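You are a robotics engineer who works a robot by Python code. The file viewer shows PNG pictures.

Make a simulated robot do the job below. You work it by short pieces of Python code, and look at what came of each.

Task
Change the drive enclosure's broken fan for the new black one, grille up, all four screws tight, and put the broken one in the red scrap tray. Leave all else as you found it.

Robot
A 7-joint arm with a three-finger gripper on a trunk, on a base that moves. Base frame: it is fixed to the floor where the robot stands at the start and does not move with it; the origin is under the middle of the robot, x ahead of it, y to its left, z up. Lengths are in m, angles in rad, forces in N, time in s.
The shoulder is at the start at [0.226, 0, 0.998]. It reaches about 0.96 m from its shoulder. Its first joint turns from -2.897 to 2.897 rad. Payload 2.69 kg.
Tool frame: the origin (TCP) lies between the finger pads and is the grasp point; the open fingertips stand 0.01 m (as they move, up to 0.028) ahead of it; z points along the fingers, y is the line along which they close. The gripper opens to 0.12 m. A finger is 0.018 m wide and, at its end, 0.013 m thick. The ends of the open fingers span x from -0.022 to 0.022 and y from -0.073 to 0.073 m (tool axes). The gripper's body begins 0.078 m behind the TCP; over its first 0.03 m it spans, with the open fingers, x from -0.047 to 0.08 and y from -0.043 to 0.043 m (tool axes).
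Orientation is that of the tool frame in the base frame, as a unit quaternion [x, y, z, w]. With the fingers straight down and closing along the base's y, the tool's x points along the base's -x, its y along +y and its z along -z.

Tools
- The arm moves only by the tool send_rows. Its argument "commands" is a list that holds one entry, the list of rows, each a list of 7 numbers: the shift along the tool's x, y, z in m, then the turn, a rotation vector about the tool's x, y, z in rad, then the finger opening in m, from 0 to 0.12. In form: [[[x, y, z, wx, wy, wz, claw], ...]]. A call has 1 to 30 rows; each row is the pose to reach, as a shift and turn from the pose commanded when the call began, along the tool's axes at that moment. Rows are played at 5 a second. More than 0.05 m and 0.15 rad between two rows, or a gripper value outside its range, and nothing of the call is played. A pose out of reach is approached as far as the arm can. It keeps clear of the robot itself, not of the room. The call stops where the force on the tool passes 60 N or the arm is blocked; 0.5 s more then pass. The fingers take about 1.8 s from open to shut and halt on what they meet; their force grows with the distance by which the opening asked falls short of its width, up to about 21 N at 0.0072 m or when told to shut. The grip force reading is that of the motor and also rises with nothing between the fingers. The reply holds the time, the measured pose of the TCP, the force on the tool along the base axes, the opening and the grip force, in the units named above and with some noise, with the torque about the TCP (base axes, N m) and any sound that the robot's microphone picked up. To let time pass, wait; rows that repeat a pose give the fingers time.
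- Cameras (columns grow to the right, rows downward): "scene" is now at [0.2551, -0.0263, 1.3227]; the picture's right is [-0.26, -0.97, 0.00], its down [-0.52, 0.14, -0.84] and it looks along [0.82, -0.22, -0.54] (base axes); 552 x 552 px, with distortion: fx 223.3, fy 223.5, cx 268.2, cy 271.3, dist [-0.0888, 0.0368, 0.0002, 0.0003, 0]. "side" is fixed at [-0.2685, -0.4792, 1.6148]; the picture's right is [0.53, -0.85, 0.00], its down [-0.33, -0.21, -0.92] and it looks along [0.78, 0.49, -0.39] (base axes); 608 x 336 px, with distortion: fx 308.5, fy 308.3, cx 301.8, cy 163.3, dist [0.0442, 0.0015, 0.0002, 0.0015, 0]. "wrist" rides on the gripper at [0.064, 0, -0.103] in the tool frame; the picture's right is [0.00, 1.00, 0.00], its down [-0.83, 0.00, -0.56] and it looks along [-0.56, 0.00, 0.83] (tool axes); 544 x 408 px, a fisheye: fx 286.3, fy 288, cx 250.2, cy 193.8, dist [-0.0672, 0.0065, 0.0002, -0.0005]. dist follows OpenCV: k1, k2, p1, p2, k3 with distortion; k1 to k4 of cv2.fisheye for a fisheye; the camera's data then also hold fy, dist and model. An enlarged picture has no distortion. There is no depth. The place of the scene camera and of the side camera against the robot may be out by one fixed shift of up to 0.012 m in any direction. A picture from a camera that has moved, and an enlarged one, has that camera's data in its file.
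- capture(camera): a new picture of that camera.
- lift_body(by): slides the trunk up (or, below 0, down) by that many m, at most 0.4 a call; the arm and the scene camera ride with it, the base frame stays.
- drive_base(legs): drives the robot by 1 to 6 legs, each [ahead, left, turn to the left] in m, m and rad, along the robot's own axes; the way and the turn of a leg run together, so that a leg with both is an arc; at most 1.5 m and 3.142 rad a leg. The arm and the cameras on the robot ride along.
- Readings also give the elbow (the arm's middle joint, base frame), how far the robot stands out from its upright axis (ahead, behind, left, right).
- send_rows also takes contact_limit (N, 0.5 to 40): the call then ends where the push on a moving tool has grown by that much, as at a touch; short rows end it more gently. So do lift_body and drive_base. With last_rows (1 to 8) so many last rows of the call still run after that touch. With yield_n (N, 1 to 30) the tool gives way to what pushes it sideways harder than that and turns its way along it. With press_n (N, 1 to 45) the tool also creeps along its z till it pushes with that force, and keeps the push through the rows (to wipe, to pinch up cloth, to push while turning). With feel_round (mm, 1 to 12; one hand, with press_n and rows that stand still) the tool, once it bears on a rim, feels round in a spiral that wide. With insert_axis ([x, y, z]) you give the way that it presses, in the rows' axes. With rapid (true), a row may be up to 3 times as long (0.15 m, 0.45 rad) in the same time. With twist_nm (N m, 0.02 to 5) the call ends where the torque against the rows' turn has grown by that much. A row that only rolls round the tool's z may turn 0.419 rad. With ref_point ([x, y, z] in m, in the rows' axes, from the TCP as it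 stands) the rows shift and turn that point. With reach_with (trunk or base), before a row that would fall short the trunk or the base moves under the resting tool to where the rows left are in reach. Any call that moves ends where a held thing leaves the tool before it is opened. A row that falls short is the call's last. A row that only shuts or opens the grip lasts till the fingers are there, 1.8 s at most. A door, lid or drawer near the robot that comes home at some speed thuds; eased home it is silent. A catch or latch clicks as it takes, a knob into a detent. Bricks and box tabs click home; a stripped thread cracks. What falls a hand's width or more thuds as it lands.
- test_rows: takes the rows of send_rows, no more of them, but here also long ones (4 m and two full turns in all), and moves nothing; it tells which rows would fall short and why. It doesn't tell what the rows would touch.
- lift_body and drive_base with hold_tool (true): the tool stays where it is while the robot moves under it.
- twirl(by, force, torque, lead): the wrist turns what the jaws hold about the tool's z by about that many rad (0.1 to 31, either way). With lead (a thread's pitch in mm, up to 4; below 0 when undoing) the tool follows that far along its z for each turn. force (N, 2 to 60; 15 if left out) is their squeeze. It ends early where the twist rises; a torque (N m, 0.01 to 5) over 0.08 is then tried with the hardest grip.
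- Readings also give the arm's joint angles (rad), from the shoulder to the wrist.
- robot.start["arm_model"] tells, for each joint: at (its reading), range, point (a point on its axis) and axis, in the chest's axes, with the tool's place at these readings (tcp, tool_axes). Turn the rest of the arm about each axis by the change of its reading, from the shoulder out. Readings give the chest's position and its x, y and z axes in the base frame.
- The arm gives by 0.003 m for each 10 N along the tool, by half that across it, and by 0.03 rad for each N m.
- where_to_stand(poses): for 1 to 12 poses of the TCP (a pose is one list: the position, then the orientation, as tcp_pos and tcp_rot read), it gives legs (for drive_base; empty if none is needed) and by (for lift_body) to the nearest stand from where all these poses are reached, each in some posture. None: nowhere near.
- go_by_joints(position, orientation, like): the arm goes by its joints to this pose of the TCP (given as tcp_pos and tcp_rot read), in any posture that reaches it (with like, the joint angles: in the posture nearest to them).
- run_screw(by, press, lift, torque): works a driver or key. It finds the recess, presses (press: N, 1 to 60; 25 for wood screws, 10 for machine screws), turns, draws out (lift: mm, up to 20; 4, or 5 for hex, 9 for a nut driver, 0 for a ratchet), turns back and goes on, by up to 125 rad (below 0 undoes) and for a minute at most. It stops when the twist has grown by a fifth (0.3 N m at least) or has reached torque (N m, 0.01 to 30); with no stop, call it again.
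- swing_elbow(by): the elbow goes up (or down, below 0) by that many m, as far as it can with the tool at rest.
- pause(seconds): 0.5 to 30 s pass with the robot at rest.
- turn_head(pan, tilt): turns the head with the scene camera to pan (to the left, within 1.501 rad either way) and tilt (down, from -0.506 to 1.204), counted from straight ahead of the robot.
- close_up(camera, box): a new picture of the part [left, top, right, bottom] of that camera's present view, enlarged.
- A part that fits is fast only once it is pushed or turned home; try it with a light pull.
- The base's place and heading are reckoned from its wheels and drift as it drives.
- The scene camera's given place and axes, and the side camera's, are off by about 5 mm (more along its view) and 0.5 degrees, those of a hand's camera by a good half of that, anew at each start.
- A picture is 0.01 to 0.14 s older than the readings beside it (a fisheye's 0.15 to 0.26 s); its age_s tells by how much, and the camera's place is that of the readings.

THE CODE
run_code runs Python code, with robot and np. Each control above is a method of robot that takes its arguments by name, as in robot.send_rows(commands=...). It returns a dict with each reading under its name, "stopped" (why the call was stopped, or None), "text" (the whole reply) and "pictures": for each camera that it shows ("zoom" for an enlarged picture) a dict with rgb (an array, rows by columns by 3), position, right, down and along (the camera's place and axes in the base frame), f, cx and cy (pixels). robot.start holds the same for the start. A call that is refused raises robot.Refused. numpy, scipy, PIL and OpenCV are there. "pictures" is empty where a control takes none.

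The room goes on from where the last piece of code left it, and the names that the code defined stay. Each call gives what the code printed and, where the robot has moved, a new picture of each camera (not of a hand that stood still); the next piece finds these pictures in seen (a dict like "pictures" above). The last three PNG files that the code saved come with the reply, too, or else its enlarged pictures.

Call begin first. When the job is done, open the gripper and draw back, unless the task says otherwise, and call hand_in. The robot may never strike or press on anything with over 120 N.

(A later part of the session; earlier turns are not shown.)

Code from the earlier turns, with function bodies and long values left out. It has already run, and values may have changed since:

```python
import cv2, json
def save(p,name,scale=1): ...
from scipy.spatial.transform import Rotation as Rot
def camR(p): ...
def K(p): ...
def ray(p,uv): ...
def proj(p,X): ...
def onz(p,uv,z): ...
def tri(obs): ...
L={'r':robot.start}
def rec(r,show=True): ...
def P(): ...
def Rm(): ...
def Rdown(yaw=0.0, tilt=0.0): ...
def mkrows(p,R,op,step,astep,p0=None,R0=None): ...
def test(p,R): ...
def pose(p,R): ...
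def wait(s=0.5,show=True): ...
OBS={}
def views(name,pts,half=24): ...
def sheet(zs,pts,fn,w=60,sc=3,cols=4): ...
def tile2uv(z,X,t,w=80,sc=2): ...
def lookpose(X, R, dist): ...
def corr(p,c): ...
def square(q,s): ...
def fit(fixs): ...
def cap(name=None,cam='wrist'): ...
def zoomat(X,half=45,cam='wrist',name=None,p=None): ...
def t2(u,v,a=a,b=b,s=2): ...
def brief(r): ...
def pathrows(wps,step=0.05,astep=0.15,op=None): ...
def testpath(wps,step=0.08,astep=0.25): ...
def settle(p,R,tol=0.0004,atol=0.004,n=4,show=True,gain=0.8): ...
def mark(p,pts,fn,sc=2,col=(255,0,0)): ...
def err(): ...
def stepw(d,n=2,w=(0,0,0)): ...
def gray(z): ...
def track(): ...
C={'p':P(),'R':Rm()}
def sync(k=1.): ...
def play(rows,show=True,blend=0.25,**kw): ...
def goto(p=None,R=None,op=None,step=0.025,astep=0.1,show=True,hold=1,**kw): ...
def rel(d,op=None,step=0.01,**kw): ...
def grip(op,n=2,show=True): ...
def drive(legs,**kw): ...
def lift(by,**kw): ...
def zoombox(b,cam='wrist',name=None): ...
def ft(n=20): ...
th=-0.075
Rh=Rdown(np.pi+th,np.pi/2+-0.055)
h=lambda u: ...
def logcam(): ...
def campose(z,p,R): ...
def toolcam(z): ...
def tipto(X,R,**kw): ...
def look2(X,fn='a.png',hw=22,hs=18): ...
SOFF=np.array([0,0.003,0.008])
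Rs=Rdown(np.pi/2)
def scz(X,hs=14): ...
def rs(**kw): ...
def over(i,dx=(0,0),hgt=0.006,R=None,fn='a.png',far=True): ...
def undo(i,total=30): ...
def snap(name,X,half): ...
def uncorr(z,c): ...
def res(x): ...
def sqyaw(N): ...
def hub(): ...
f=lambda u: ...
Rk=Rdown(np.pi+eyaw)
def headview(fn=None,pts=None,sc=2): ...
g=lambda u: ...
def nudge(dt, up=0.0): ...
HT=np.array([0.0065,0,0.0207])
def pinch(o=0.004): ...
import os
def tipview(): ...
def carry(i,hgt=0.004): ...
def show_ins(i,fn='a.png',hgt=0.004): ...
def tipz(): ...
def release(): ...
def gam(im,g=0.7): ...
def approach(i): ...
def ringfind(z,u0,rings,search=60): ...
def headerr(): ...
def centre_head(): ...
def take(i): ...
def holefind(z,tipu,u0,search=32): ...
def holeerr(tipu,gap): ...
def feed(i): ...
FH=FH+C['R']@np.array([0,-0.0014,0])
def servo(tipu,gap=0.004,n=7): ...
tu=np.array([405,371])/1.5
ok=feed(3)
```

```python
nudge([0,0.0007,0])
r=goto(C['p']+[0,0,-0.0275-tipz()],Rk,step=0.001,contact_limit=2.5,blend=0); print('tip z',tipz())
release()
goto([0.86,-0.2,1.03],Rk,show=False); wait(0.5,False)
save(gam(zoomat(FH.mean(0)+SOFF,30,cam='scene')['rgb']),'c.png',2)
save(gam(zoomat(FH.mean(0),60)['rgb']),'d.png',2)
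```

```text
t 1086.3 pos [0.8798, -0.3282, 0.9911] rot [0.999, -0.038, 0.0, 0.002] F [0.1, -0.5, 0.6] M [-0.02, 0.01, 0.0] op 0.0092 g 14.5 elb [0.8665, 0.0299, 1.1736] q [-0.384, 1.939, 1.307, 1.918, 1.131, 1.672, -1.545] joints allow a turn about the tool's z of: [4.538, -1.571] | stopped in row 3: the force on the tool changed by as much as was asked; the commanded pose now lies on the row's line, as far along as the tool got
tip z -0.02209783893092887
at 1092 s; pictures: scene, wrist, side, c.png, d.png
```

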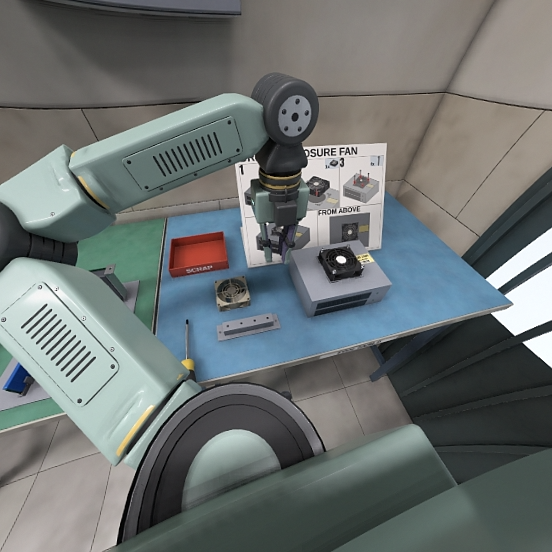

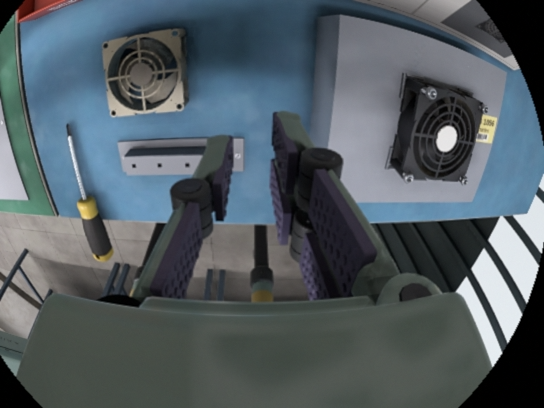

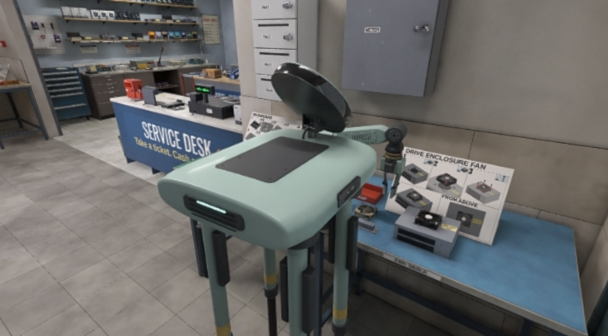

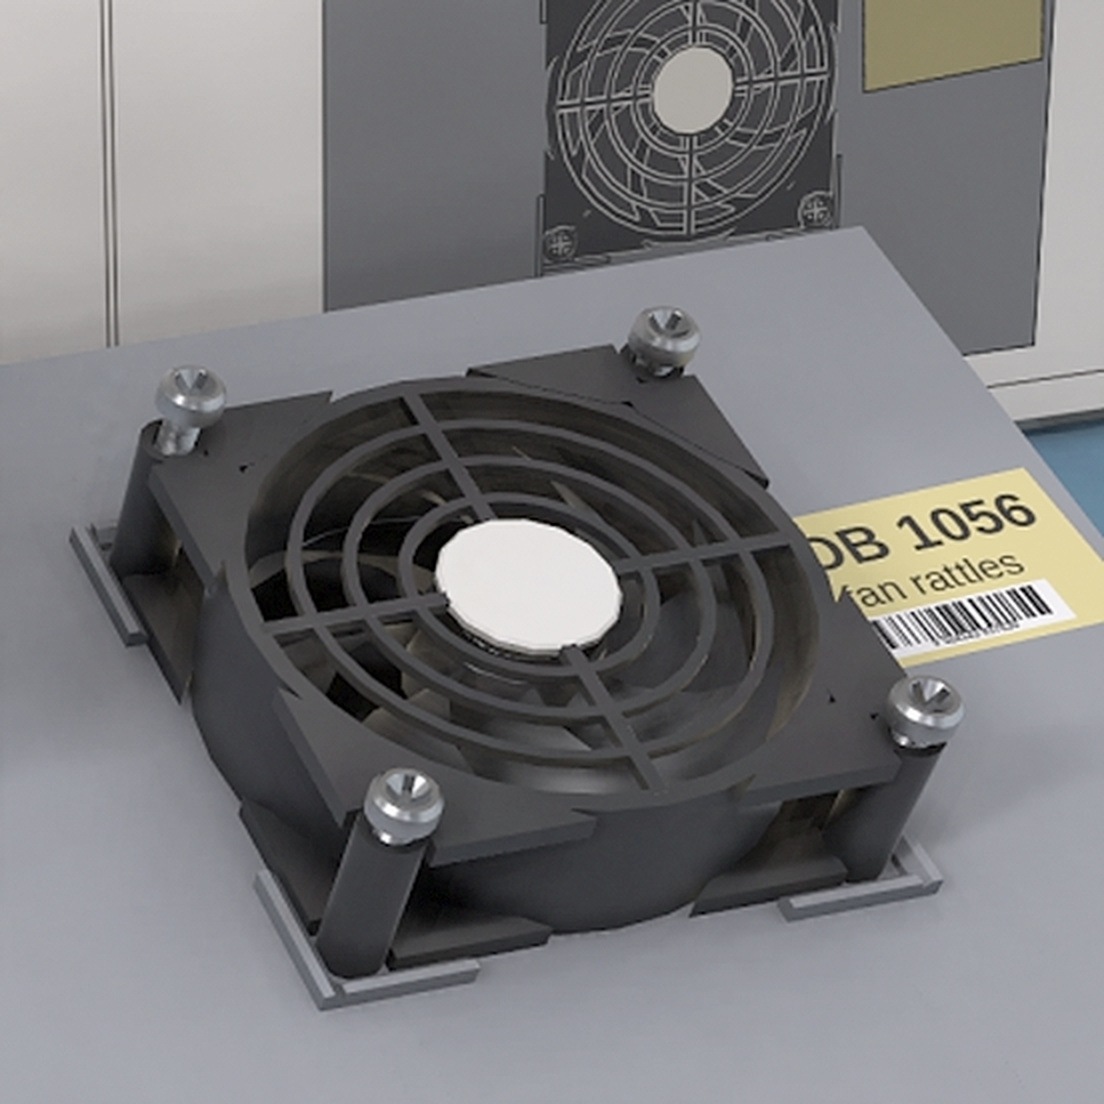

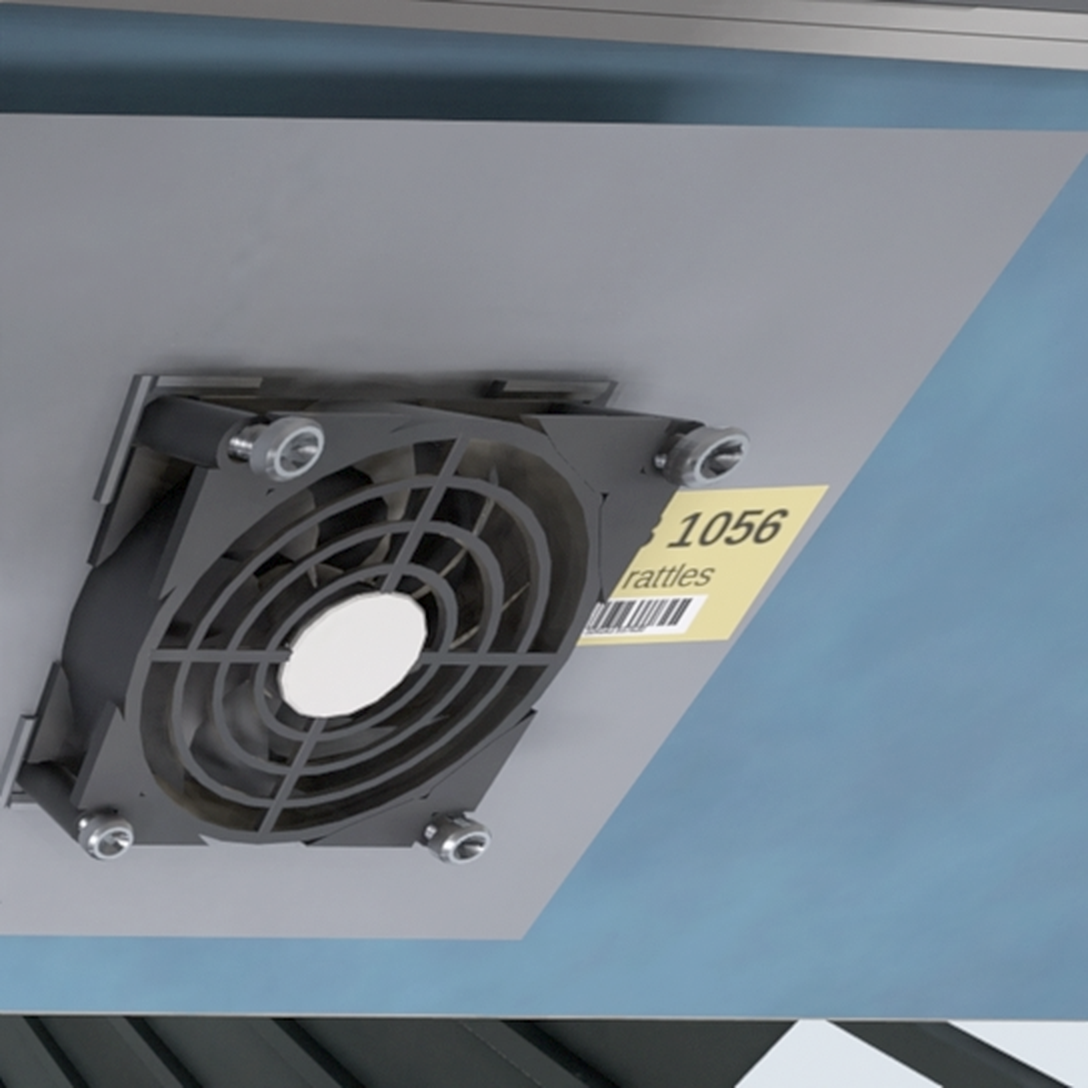

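```python
p3=np.array([0.8798,-0.3290,0.9915])
goto(p3+[0,0,0.03],Rk,show=False); goto(p3,Rk,step=0.003,contact_limit=2.5)
print(centre_head())
z=headview(); z['rgb']=gam(z['rgb']); mark(z,[HT],'a.png',1.5)
pinch(0.003)
base=C['p'].copy()
for dx,dy in [(0,-0.0008),(0.0008,-0.0004),(-0.0008,-0.0004),(0.0008,0.0005),(-0.0008,0.0005),(0,-0.0016)]:
    goto(base+[dx,dy,0.0025],Rk,show=False,blend=0); wait(0.5,False); f0=L['r']['mean force']
    r=goto(base+[dx,dy,-0.0055],Rk,step=0.001,contact_limit=2.5,blend=0,show=False)
    print((dx,dy),'side',f0,'sunk',(base[2]-P()[2])*1000)
    if base[2]-P()[2]>0.0027: break
show_ins(3,'b.png',0)
```

```text
t 1096.4 pos [0.8777, -0.3292, 0.9917] rot [0.999, -0.039, 0.002, -0.002] F [0.4, -0.7, 0.6] M [-0.02, -0.01, 0.0] op 0.0196 g 0.0 elb [0.8658, 0.0274, 1.1778] q [-0.379, 1.955, 1.311, 1.915, 1.122, 1.672, -1.546] joints allow a turn about the tool's z of: [4.538, -1.571]
head err mm [1.7495 0.98   0.    ]
head err mm [-0.0813 -0.8783  0.    ]
True
t 1100.5 pos [0.8809, -0.3302, 0.9905] rot [0.999, -0.039, 0.002, -0.002] F [0.4, -0.8, -0.3] M [-0.01, -0.01, -0.02] op 0.0093 g 15.1 elb [0.8696, 0.0263, 1.1769] q [-0.372, 1.953, 1.316, 1.909, 1.126, 1.67, -1.543] mean force: [0.01, 0.13, -0.3] | joints allow a turn about the tool's z of: [4.538, -1.571]
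t 1103.1 pos [0.8802, -0.33, 0.9905] rot [0.999, -0.039, 0.002, -0.004] F [0.6, 3.0, 1.0] M [0.12, -0.02, 0.07] op 0.009 g 14.3 elb [0.8675, 0.0245, 1.1787] q [-0.37, 1.955, 1.319, 1.909, 1.126, 1.67, -1.546] joints allow a turn about the tool's z of: [4.538, -1.571] | stopped in row 5: the force on the tool changed by as much as was asked; the commanded pose now lies on the row's line, as far along as the tool got
(0, -0.0008) side [0.07, 1.4, -0.06] sunk 1.0505641506193264
t 1105.7 pos [0.8808, -0.3312, 0.9906] rot [0.999, -0.037, -0.001, 0.003] F [0.4, 2.7, 0.1] M [0.05, -0.02, 0.0] op 0.009 g 14.3 elb [0.8671, 0.0292, 1.1747] q [-0.375, 1.951, 1.314, 1.908, 1.124, 1.665, -1.541] joints allow a turn about the tool's z of: [4.538, -1.571] | stopped in row 5: the force on the tool changed by as much as was asked; the commanded pose now lies on the row's line, as far along as the tool got
(0.0008, -0.0004) side [-0.48, 1.6, -0.33] sunk 0.9505641506193374
t 1107.8 pos [0.8814, -0.3316, 0.994] rot [0.999, -0.039, -0.002, 0.003] F [-0.2, 0.7, 0.2] M [0.01, 0.0, -0.02] op 0.009 g 14.7 elb [0.8639, 0.0298, 1.1773] q [-0.379, 1.955, 1.309, 1.906, 1.119, 1.667, -1.539] joints allow a turn about the tool's z of: [4.538, -1.571] | stopped in row 3: the force on the tool changed by as much as was asked; the commanded pose now lies on the row's line, as far along as the tool got
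(-0.0008, -0.0004) side [-0.14, 0.89, -0.15] sunk -2.449435849380621
t 1111.5 pos [0.8796, -0.3287, 0.9873] rot [0.999, -0.038, 0.0, -0.001] F [0.0, 0.3, 0.4] M [-0.01, -0.02, 0.02] op 0.0091 g 14.8 elb [0.8639, 0.029, 1.1733] q [-0.379, 1.951, 1.323, 1.916, 1.127, 1.662, -1.543] joints allow a turn about the tool's z of: [4.538, -1.571] | stopped in row 9: the force on the tool changed by as much as was asked; the commanded pose now lies on the row's line, as far along as the tool got
(0.0008, 0.0005) side [0.02, -0.28, 0.25] sunk 4.250564150619418
at 1112 s; pictures: scene, wrist, side, a.png, b.png
```

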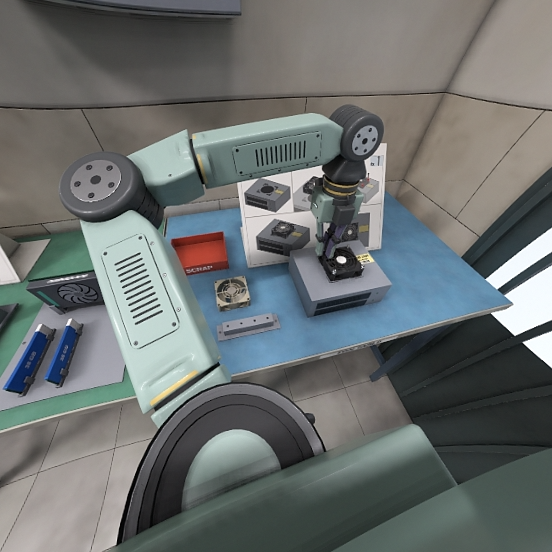

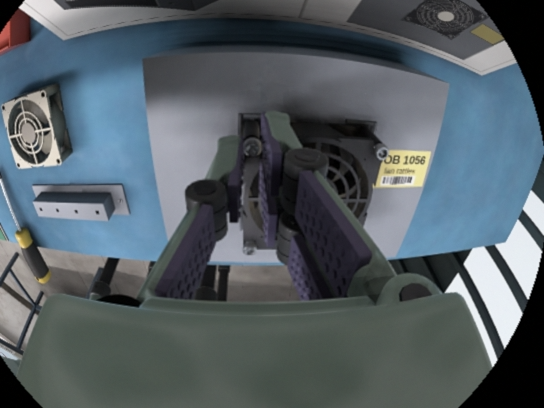

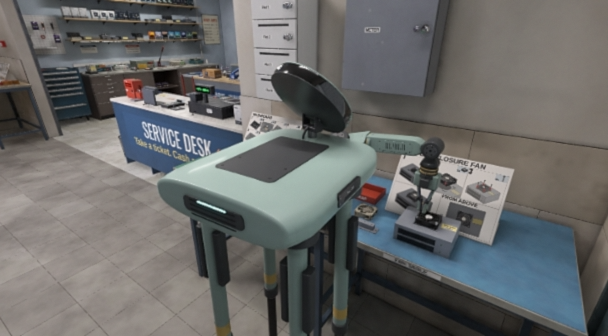

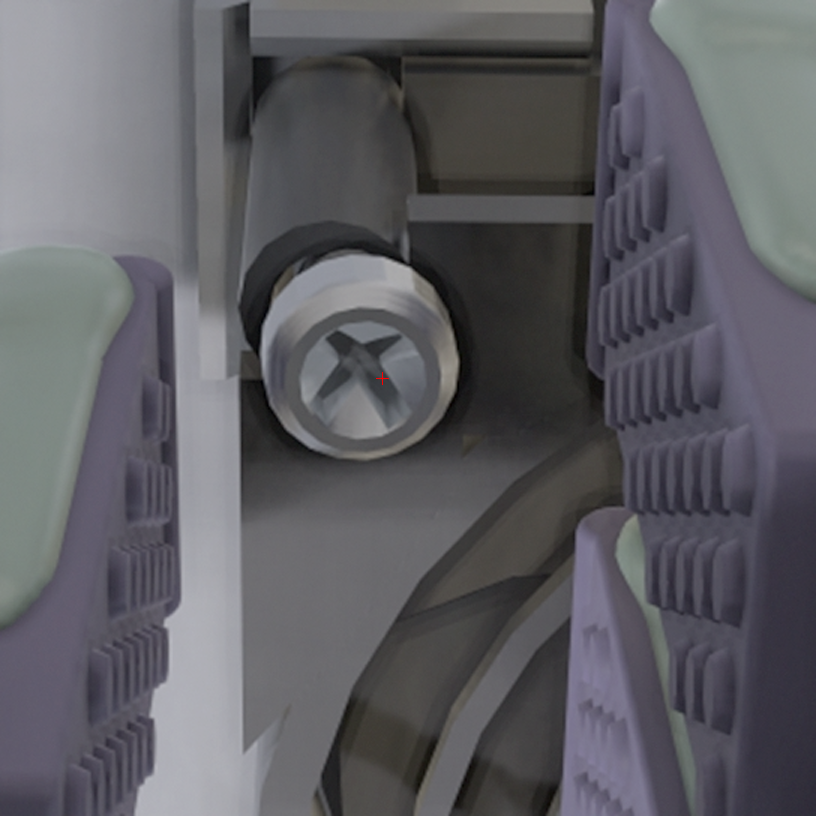

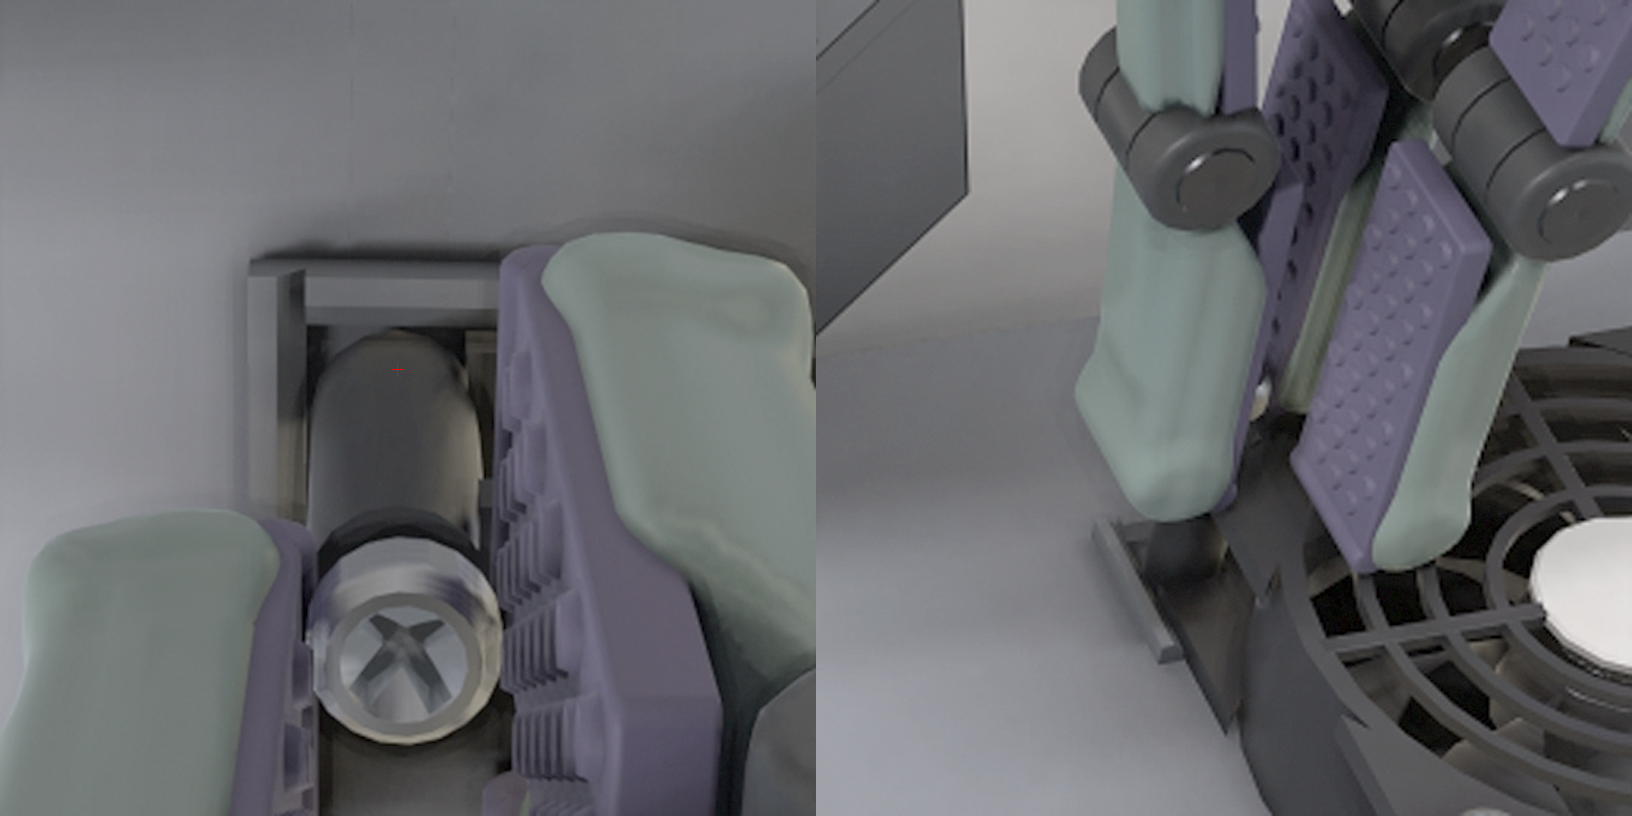

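```python
release()
goto([0.86,-0.2,1.03],Rk,show=False); wait(0.5,False)
save(gam(zoomat(FH.mean(0)+SOFF,30,cam='scene')['rgb']),'c.png',2)
```

```text
at 1118 s; pictures: scene, wrist, side, c.png
```

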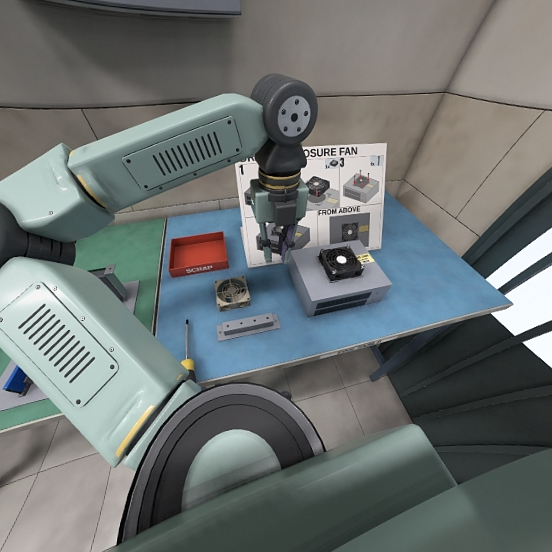

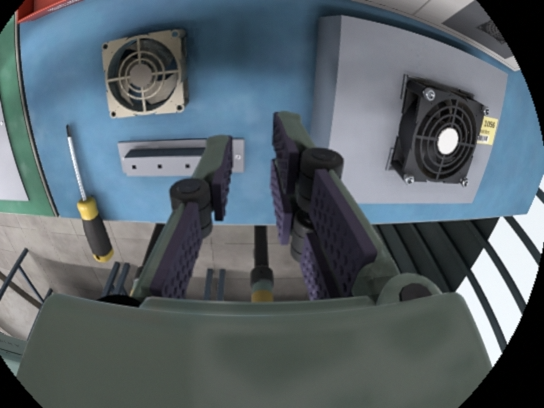

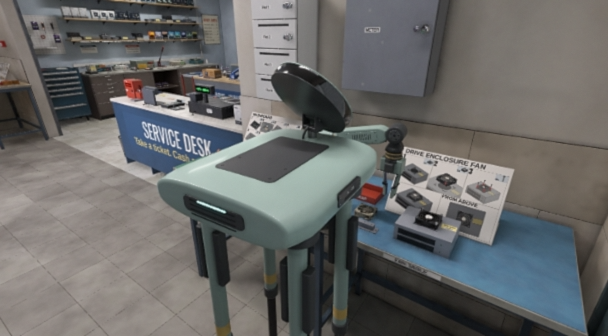

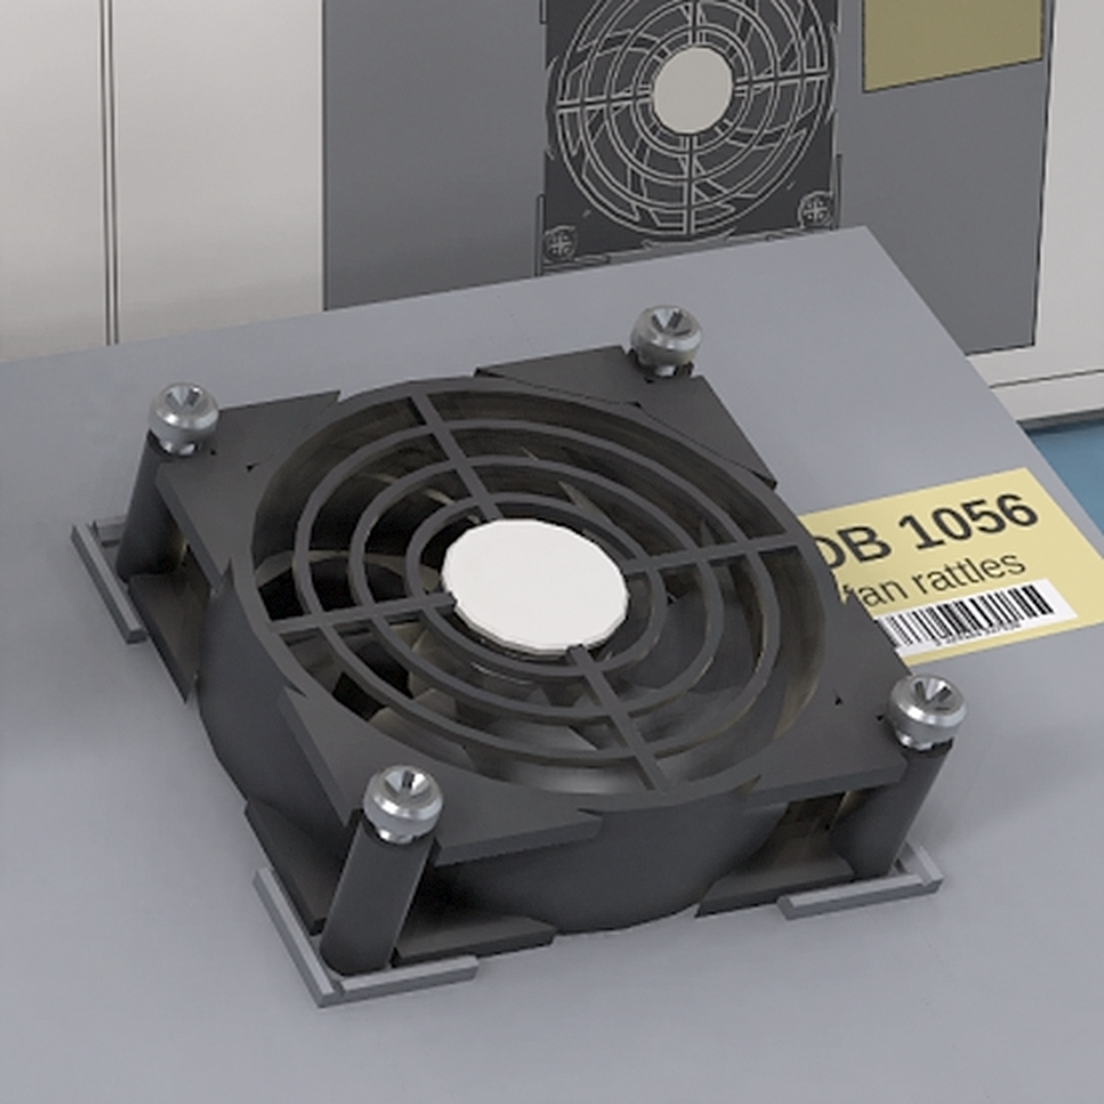

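```python
goto([0.86,-0.15,1.08],Rk,op=0.065,show=False)
drive([[-0.2,0,0],[-0.165,-0.15,0.0]])
rec(robot.turn_head(pan=-0.05,tilt=0.7),False)
goto([0.66,0.02,1.04],Rdown(np.pi+th,0.2),show=False)
goto([0.70,0.035,0.99],Rdown(np.pi+th,0.6))
z=snap('g4',[0.75,0.03,0.875],125); save(z,'a.png',2)
```

```text
t 1122.3 pos [0.4949, -0.2953, 1.0805] rot [0.999, -0.039, 0.0, -0.001] F [0.4, -0.6, 0.7] M [0.01, -0.01, -0.01] op 0.0651 g 0.0 elb [0.4164, 0.0286, 1.1766] q [-0.874, 1.923, 0.944, 2.051, 0.937, 1.906, -1.339] 
[-0.0495, -0.2033, -0.015]
t 1128.4 pos [0.6996, 0.0331, 0.9926] rot [0.954, -0.035, 0.297, 0.01] F [0.0, 0.2, -0.1] M [-0.04, 0.0, 0.0] op 0.0651 g 0.0 elb [0.2478, 0.1492, 1.0516] q [-1.478, 1.59, 1.183, 1.866, 1.639, 1.368, -0.34] joints allow a turn about the tool's z of: [3.316, -2.618]
at 1129 s; pictures: scene, wrist, side, a.png
```

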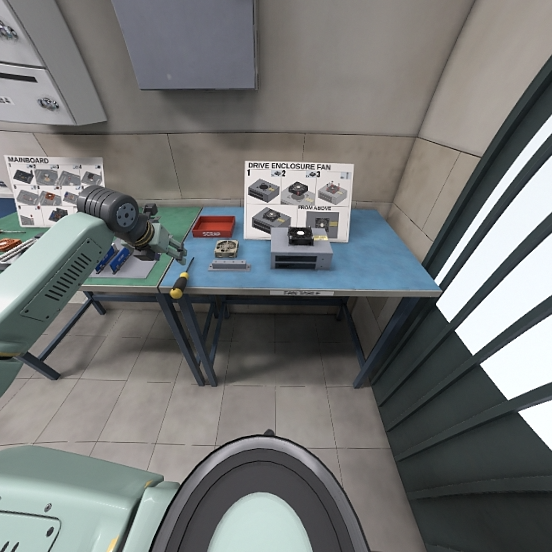

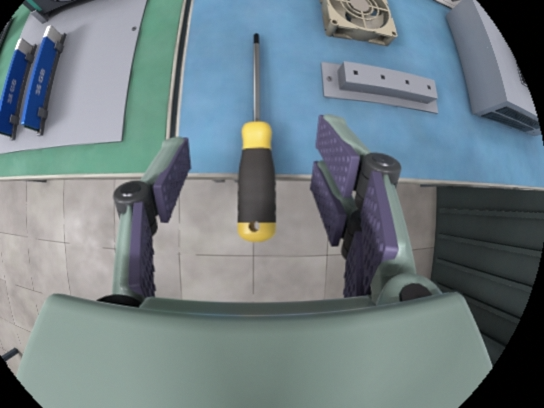

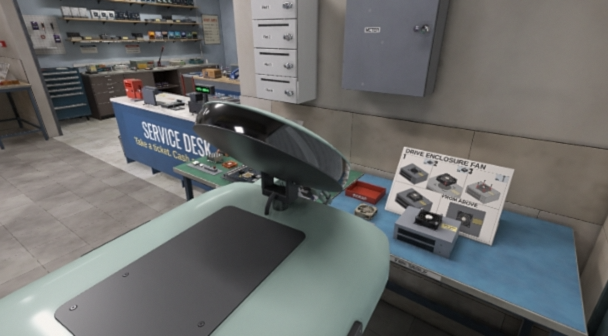

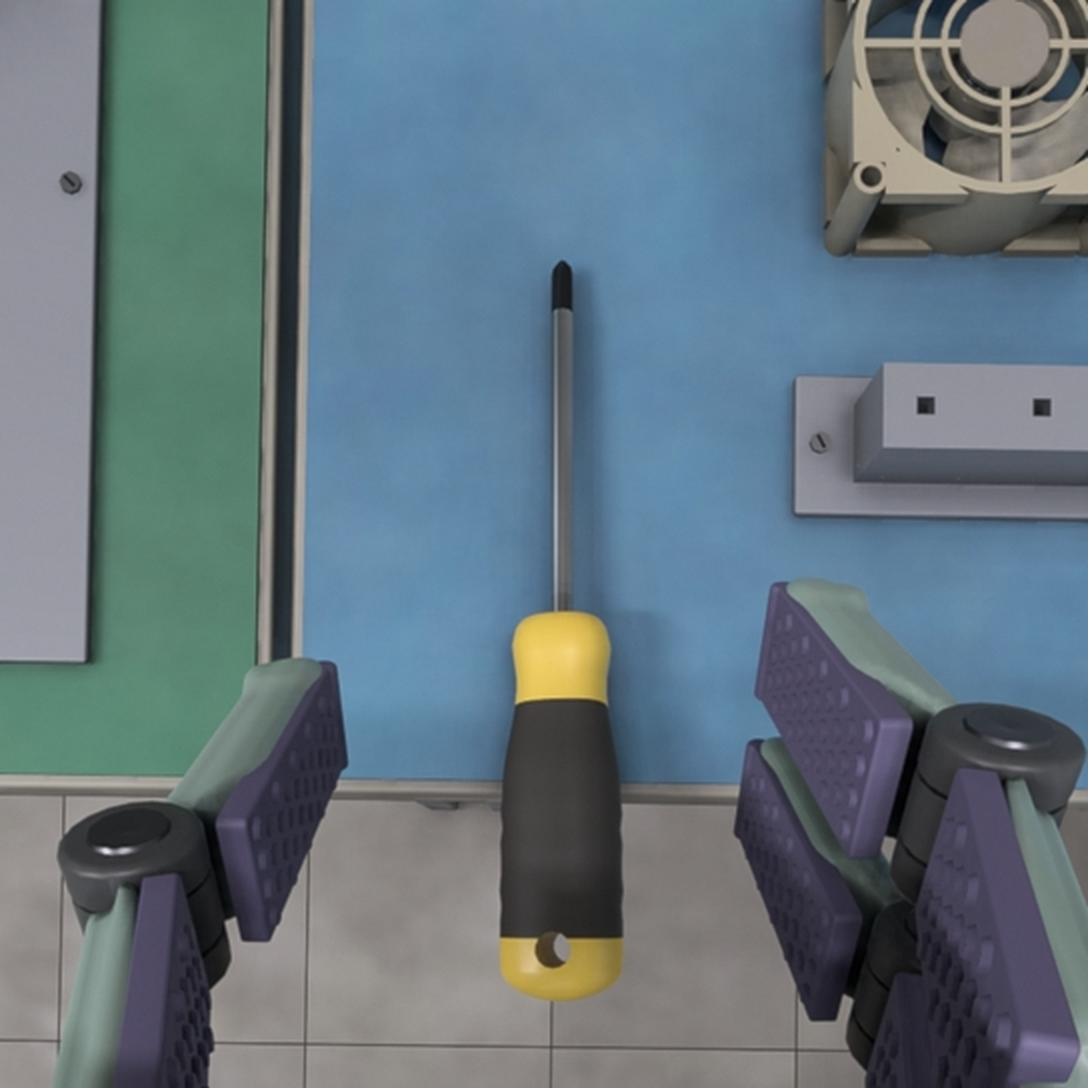

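```python
g4=OBS['g4']; A=onz(g4,h((561,970)),0.8795); Tp=onz(g4,h((562,261)),0.865); print(A,Tp)
dyaw=np.arctan2(*(Tp-A)[[1,0]]); print(dyaw)
Rg=Rdown(np.pi+dyaw,np.pi/2-0.066)@Rot.from_euler('z',-0.21).as_matrix(); dz=Rg[:,2]
g0=A+dz*0.0105
goto([0.66,0.03,0.96],Rh,show=False); goto([0.61,0.03,0.93],Rh,show=False); goto([0.605,0.033,0.885],Rg,op=0.055,show=False)
goto(g0-dz*0.06,Rg,show=False)
goto(g0,Rg,step=0.004,contact_limit=3); wait(0.5,False)
z=zoombox([200,70,300,170]); z2=zoombox([190,130,320,240])
save(np.hstack([OBS['held0z']['rgb'],z['rgb']]),'a.png'); save(z2,'b.png')
```

```text
[0.6637 0.0318 0.8795] [0.8571 0.0179 0.865 ]
-0.07157421838059347
t 1138.6 pos [0.674, 0.0321, 0.8769] rot [0.727, 0.05, 0.677, 0.097] F [-0.3, 0.1, 0.6] M [0.04, 0.0, 0.0] op 0.0551 g 0.1 elb [0.1512, -0.0603, 0.7043] q [-1.998, 0.384, 1.386, 2.197, 2.108, 0.792, 0.223] joints allow a turn about the tool's z of: [4.014, -3.316]
at 1139 s; pictures: scene, wrist, side, a.png, b.png
```

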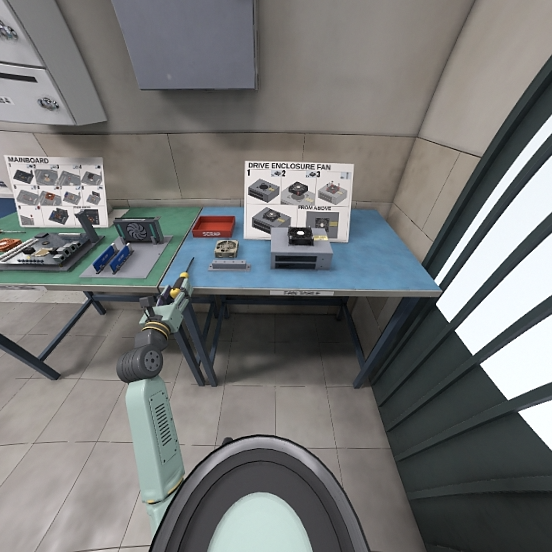

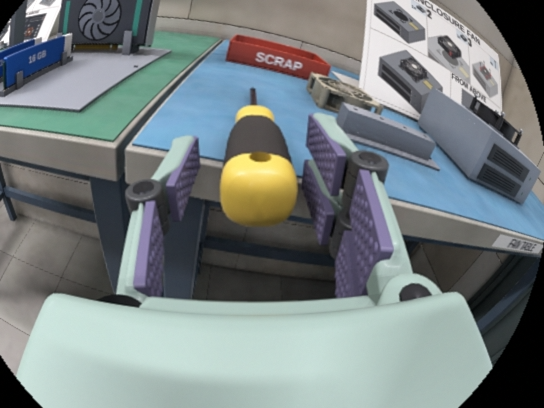

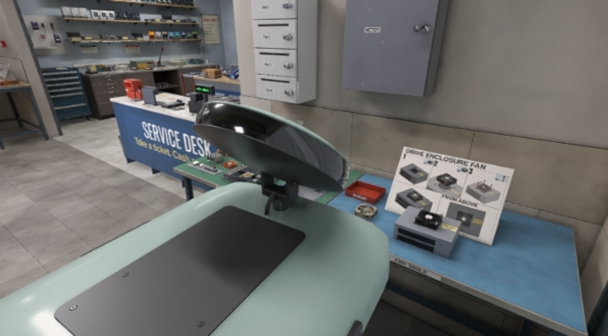

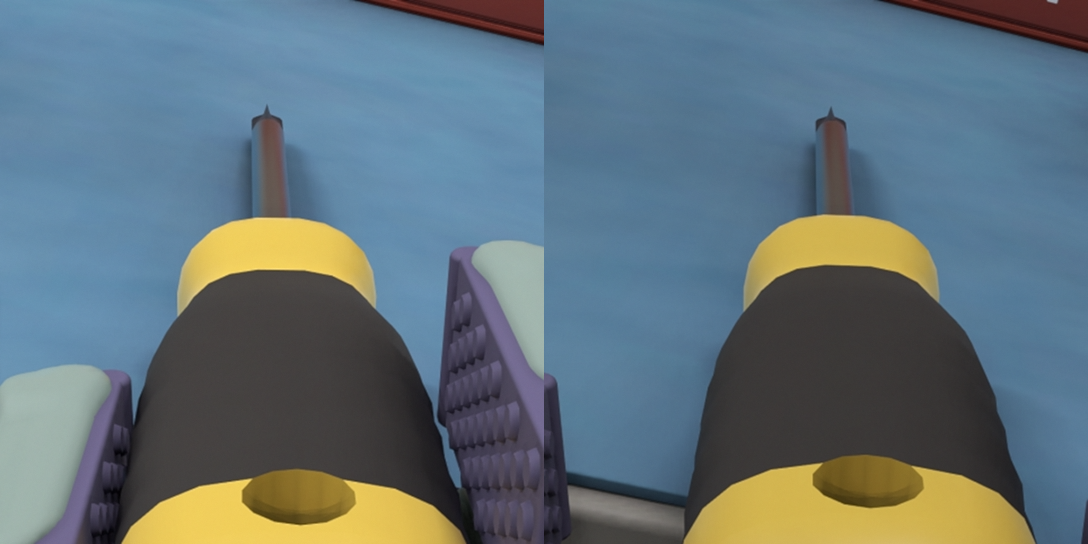

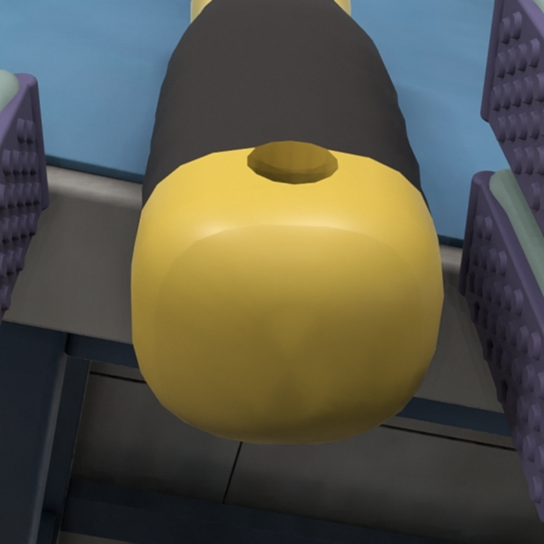

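```python
goto(C['p']+C['R']@[0,0.002,0],Rg,show=False); g0=C['p'].copy()
grip(0.043,show=False)
r=goto(g0+dz*0.009,Rg,step=0.001,contact_limit=2)
print(P()-g0)
if r['stopped']: goto(C['p']-dz*0.002,Rg,step=0.002,show=False)
grip(0.0,3); wait(0.5,False)
GRAB_E3=(C['p'].copy(),C['R'].copy()); OBS['held3']=cap()
rel([0,0,0.03],step=0.005,show=False); rel([0,0,0.09],step=0.02); wait(0.5,False)
z=zoombox([200,70,300,170],name='held3z'); save(np.hstack([OBS['held1z']['rgb'],z['rgb']]),'a.png')
```

```text
t 1142.6 pos [0.6814, 0.0276, 0.8789] rot [0.727, 0.05, 0.677, 0.098] F [0.4, -0.1, -0.2] M [0.0, -0.01, 0.01] op 0.0432 g 0.1 elb [0.1569, -0.0543, 0.7001] q [-1.955, 0.393, 1.367, 2.189, 2.136, 0.78, 0.197] joints allow a turn about the tool's z of: [4.014, -3.316]
[ 0.0075 -0.0018  0.0001]
t 1143.8 pos [0.6813, 0.0274, 0.8788] rot [0.729, 0.051, 0.675, 0.098] F [-0.2, -0.5, 0.6] M [-0.02, 0.02, -0.04] op 0.0316 g 20.5 elb [0.1594, -0.0559, 0.704] q [-1.951, 0.396, 1.363, 2.189, 2.138, 0.785, 0.19] mean force: [-0.36, -0.29, -0.07] | joints allow a turn about the tool's z of: [4.014, -3.316]
t 1147.4 pos [0.6828, 0.0282, 0.9992] rot [0.728, 0.051, 0.676, 0.097] F [0.0, -1.3, -0.1] M [-0.06, 0.04, -0.01] op 0.0316 g 20.8 elb [0.1872, 0.037, 0.7611] q [-1.669, 0.677, 1.059, 2.269, 2.213, 0.894, -0.22] joints allow a turn about the tool's z of: [4.363, -2.967]
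at 1148 s; pictures: scene, wrist, side, a.png
```

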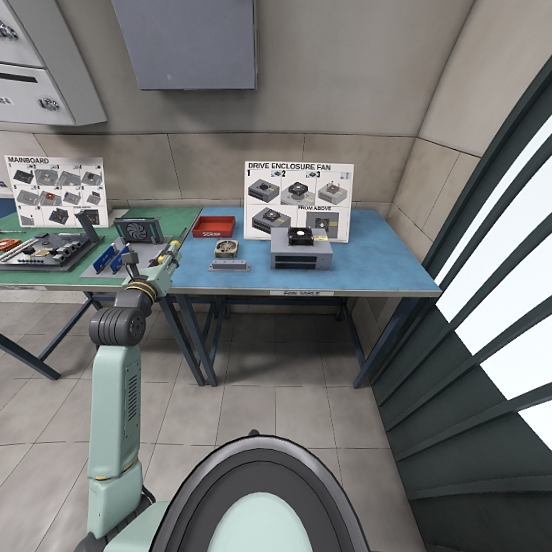

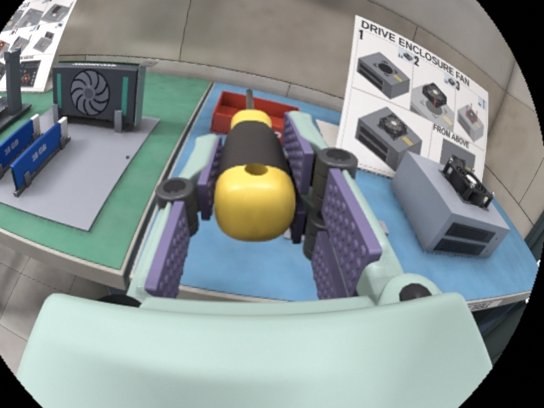

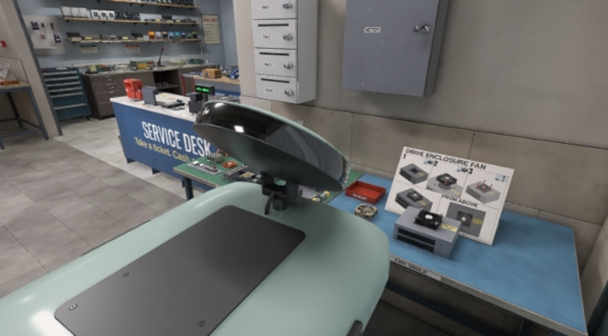

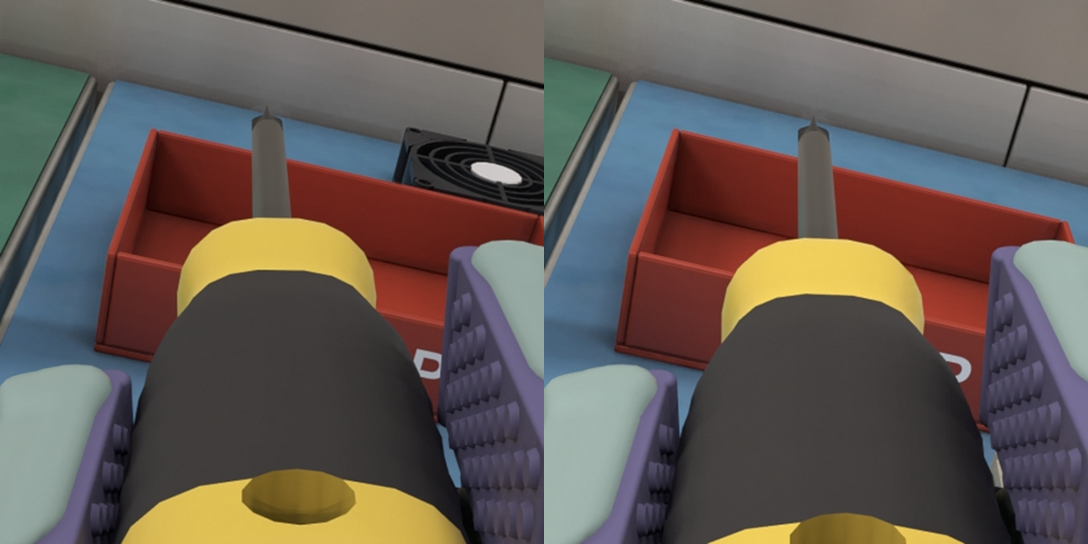

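```python
goto([0.66,0.0,1.12],Rdown(np.pi,1.2),show=False); goto([0.60,-0.1,1.175],Rdown(np.pi,0.),show=False)
goto([0.56,-0.25,1.175],Rs)
drive([[0.25,-0.05,0]])
rec(robot.turn_head(pan=-0.15,tilt=0.65),False)
goto([0.83,-0.32,1.172],Rs,show=False)
goto([0.846,-0.343,1.172],Rs); wait(0.5,False)
z=campose(robot.close_up(camera='wrist',box=[195,10,305,120])['pictures']['zoom'],C['p'],C['R']); OBS['h2']=z
save(gam(z['rgb']),'a.png',2)
```

```text
t 1156.5 pos [0.5605, -0.2488, 1.1771] rot [-0.706, 0.708, 0.0, 0.001] F [0.0, 0.1, -1.5] M [0.01, 0.01, 0.01] op 0.0316 g 20.3 elb [0.3811, 0.0139, 1.2375] q [-0.925, 2.119, 0.984, 1.649, 0.908, 2.016, 0.506] joints allow a turn about the tool's z of: [2.443, -3.491]
t 1158.6 pos [0.8103, -0.3152, 1.1759] rot [-0.703, 0.711, 0.0, 0.001] F [0.0, 0.1, -1.3] M [-0.02, 0.02, 0.0] op 0.0316 g 21.0 elb [0.6361, -0.0503, 1.2392] q [-0.923, 2.117, 0.986, 1.648, 0.909, 2.016, 0.506] 
[0.1994, -0.2567, -0.032]
t 1161.3 pos [0.8471, -0.3427, 1.1739] rot [-0.705, 0.709, 0.0, 0.0] F [-0.5, 0.3, -0.8] M [0.03, -0.03, 0.02] op 0.0316 g 21.0 elb [0.6624, -0.08, 1.2417] q [-0.796, 2.136, 1.084, 1.532, 0.963, 2.0, 0.529] joints allow a turn about the tool's z of: [2.443, -3.491]
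at 1162 s; pictures: scene, wrist, side, a.png
```

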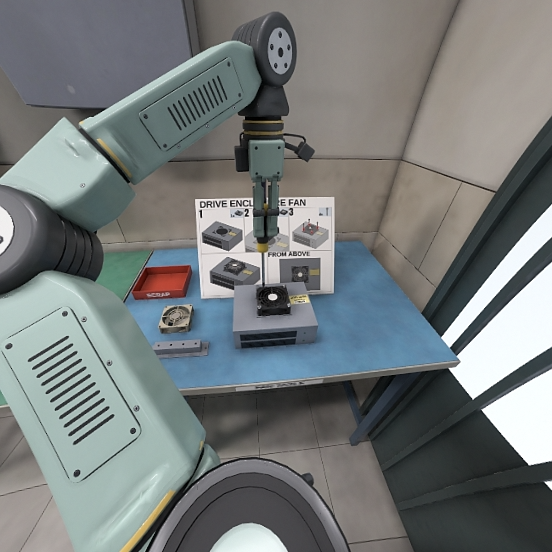

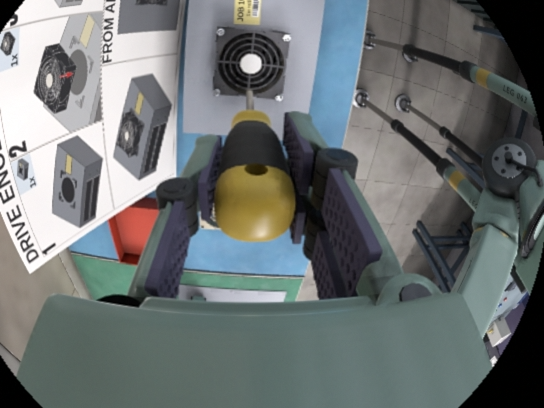

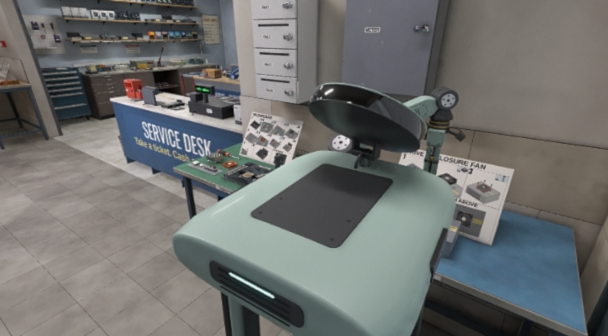

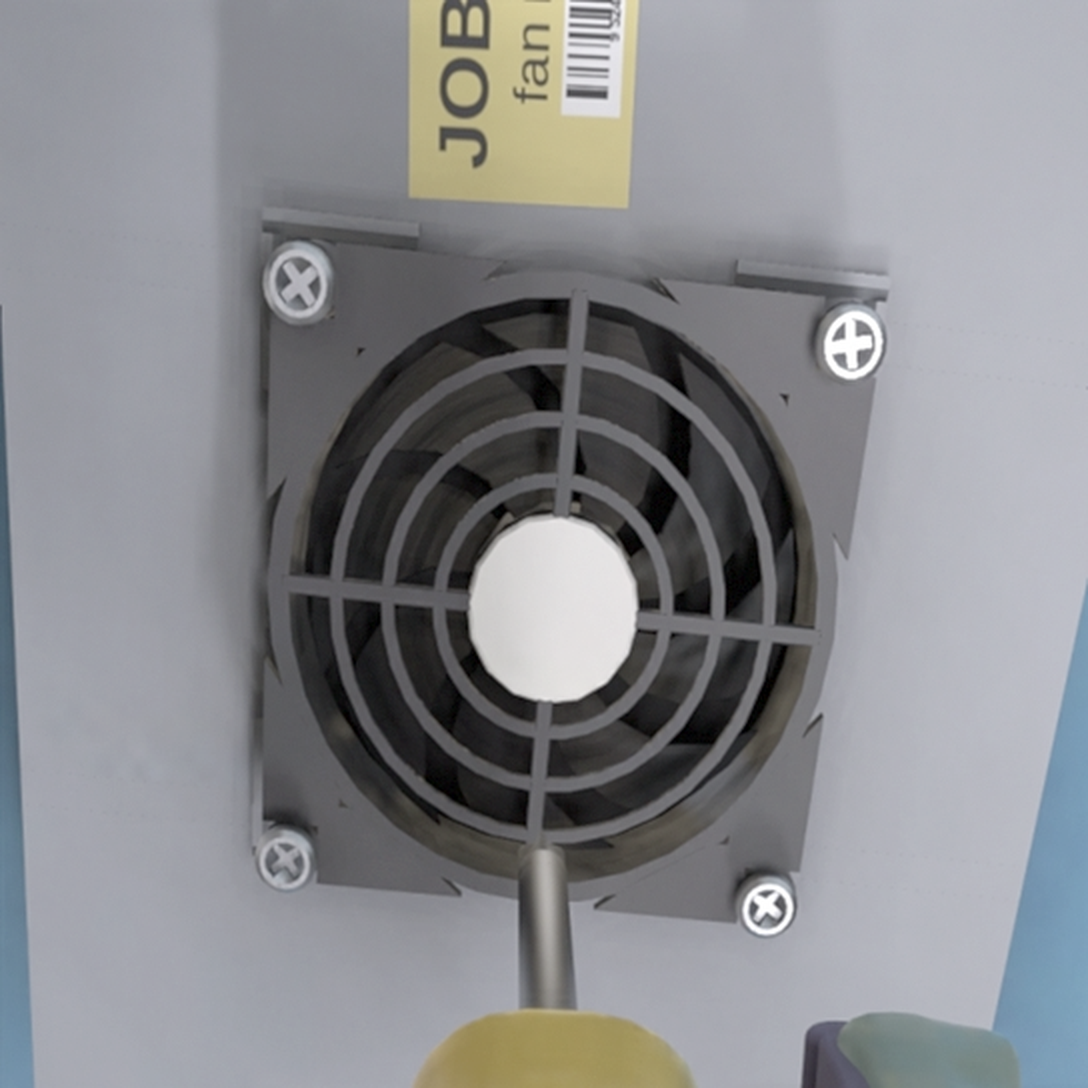

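```python
z=OBS['h2']; SCR=onz(z,h([(852,344),(767,908),(298,284),(286,861)]),0.9655); print(SCR,[np.linalg.norm(SCR[a]-SCR[b]) for a,b in [(0,1),(2,3),(0,2),(1,3)]])
TIP=onz(toolcam(z),h((541,852)),0.179); print(TIP)
def look2(X,fn='a.png',hw=22,hs=18):
    wait(0.5,False)
    zw=zoomat(X,hw); zs=zoomat(np.array(X)+SOFF,hs,cam='scene')
    a=zw['rgb']; b=cv2.resize(zs['rgb'],(a.shape[1],a.shape[0]))
    save(gam(np.hstack([a[150:420,140:410],b[150:420,140:410]]),0.8),fn,2.2); return zw,zs
zw,zs=over(1)
```

```text
[[ 0.8082 -0.3976  0.9655]
 [ 0.8143 -0.3273  0.9655]
 [ 0.8787 -0.4034  0.9655]
 [ 0.8844 -0.3333  0.9655]] [np.float64(0.07059256215503036), np.float64(0.07031605612080273), np.float64(0.07075734705190513), np.float64(0.07033645009486116)]
[-0.0017 -0.0013  0.179 ]
t 1163.6 pos [0.8152, -0.3281, 1.1491] rot [0.709, -0.705, -0.001, 0.0] F [0.2, 0.9, -1.5] M [0.04, -0.02, -0.06] op 0.0316 g 21.1 elb [0.6451, -0.0494, 1.2305] q [-0.904, 2.093, 1.025, 1.703, 0.929, 1.962, 0.457] joints allow a turn about the tool's z of: [2.443, -3.491]
at 1164 s; pictures: scene, wrist, side, a.png
```

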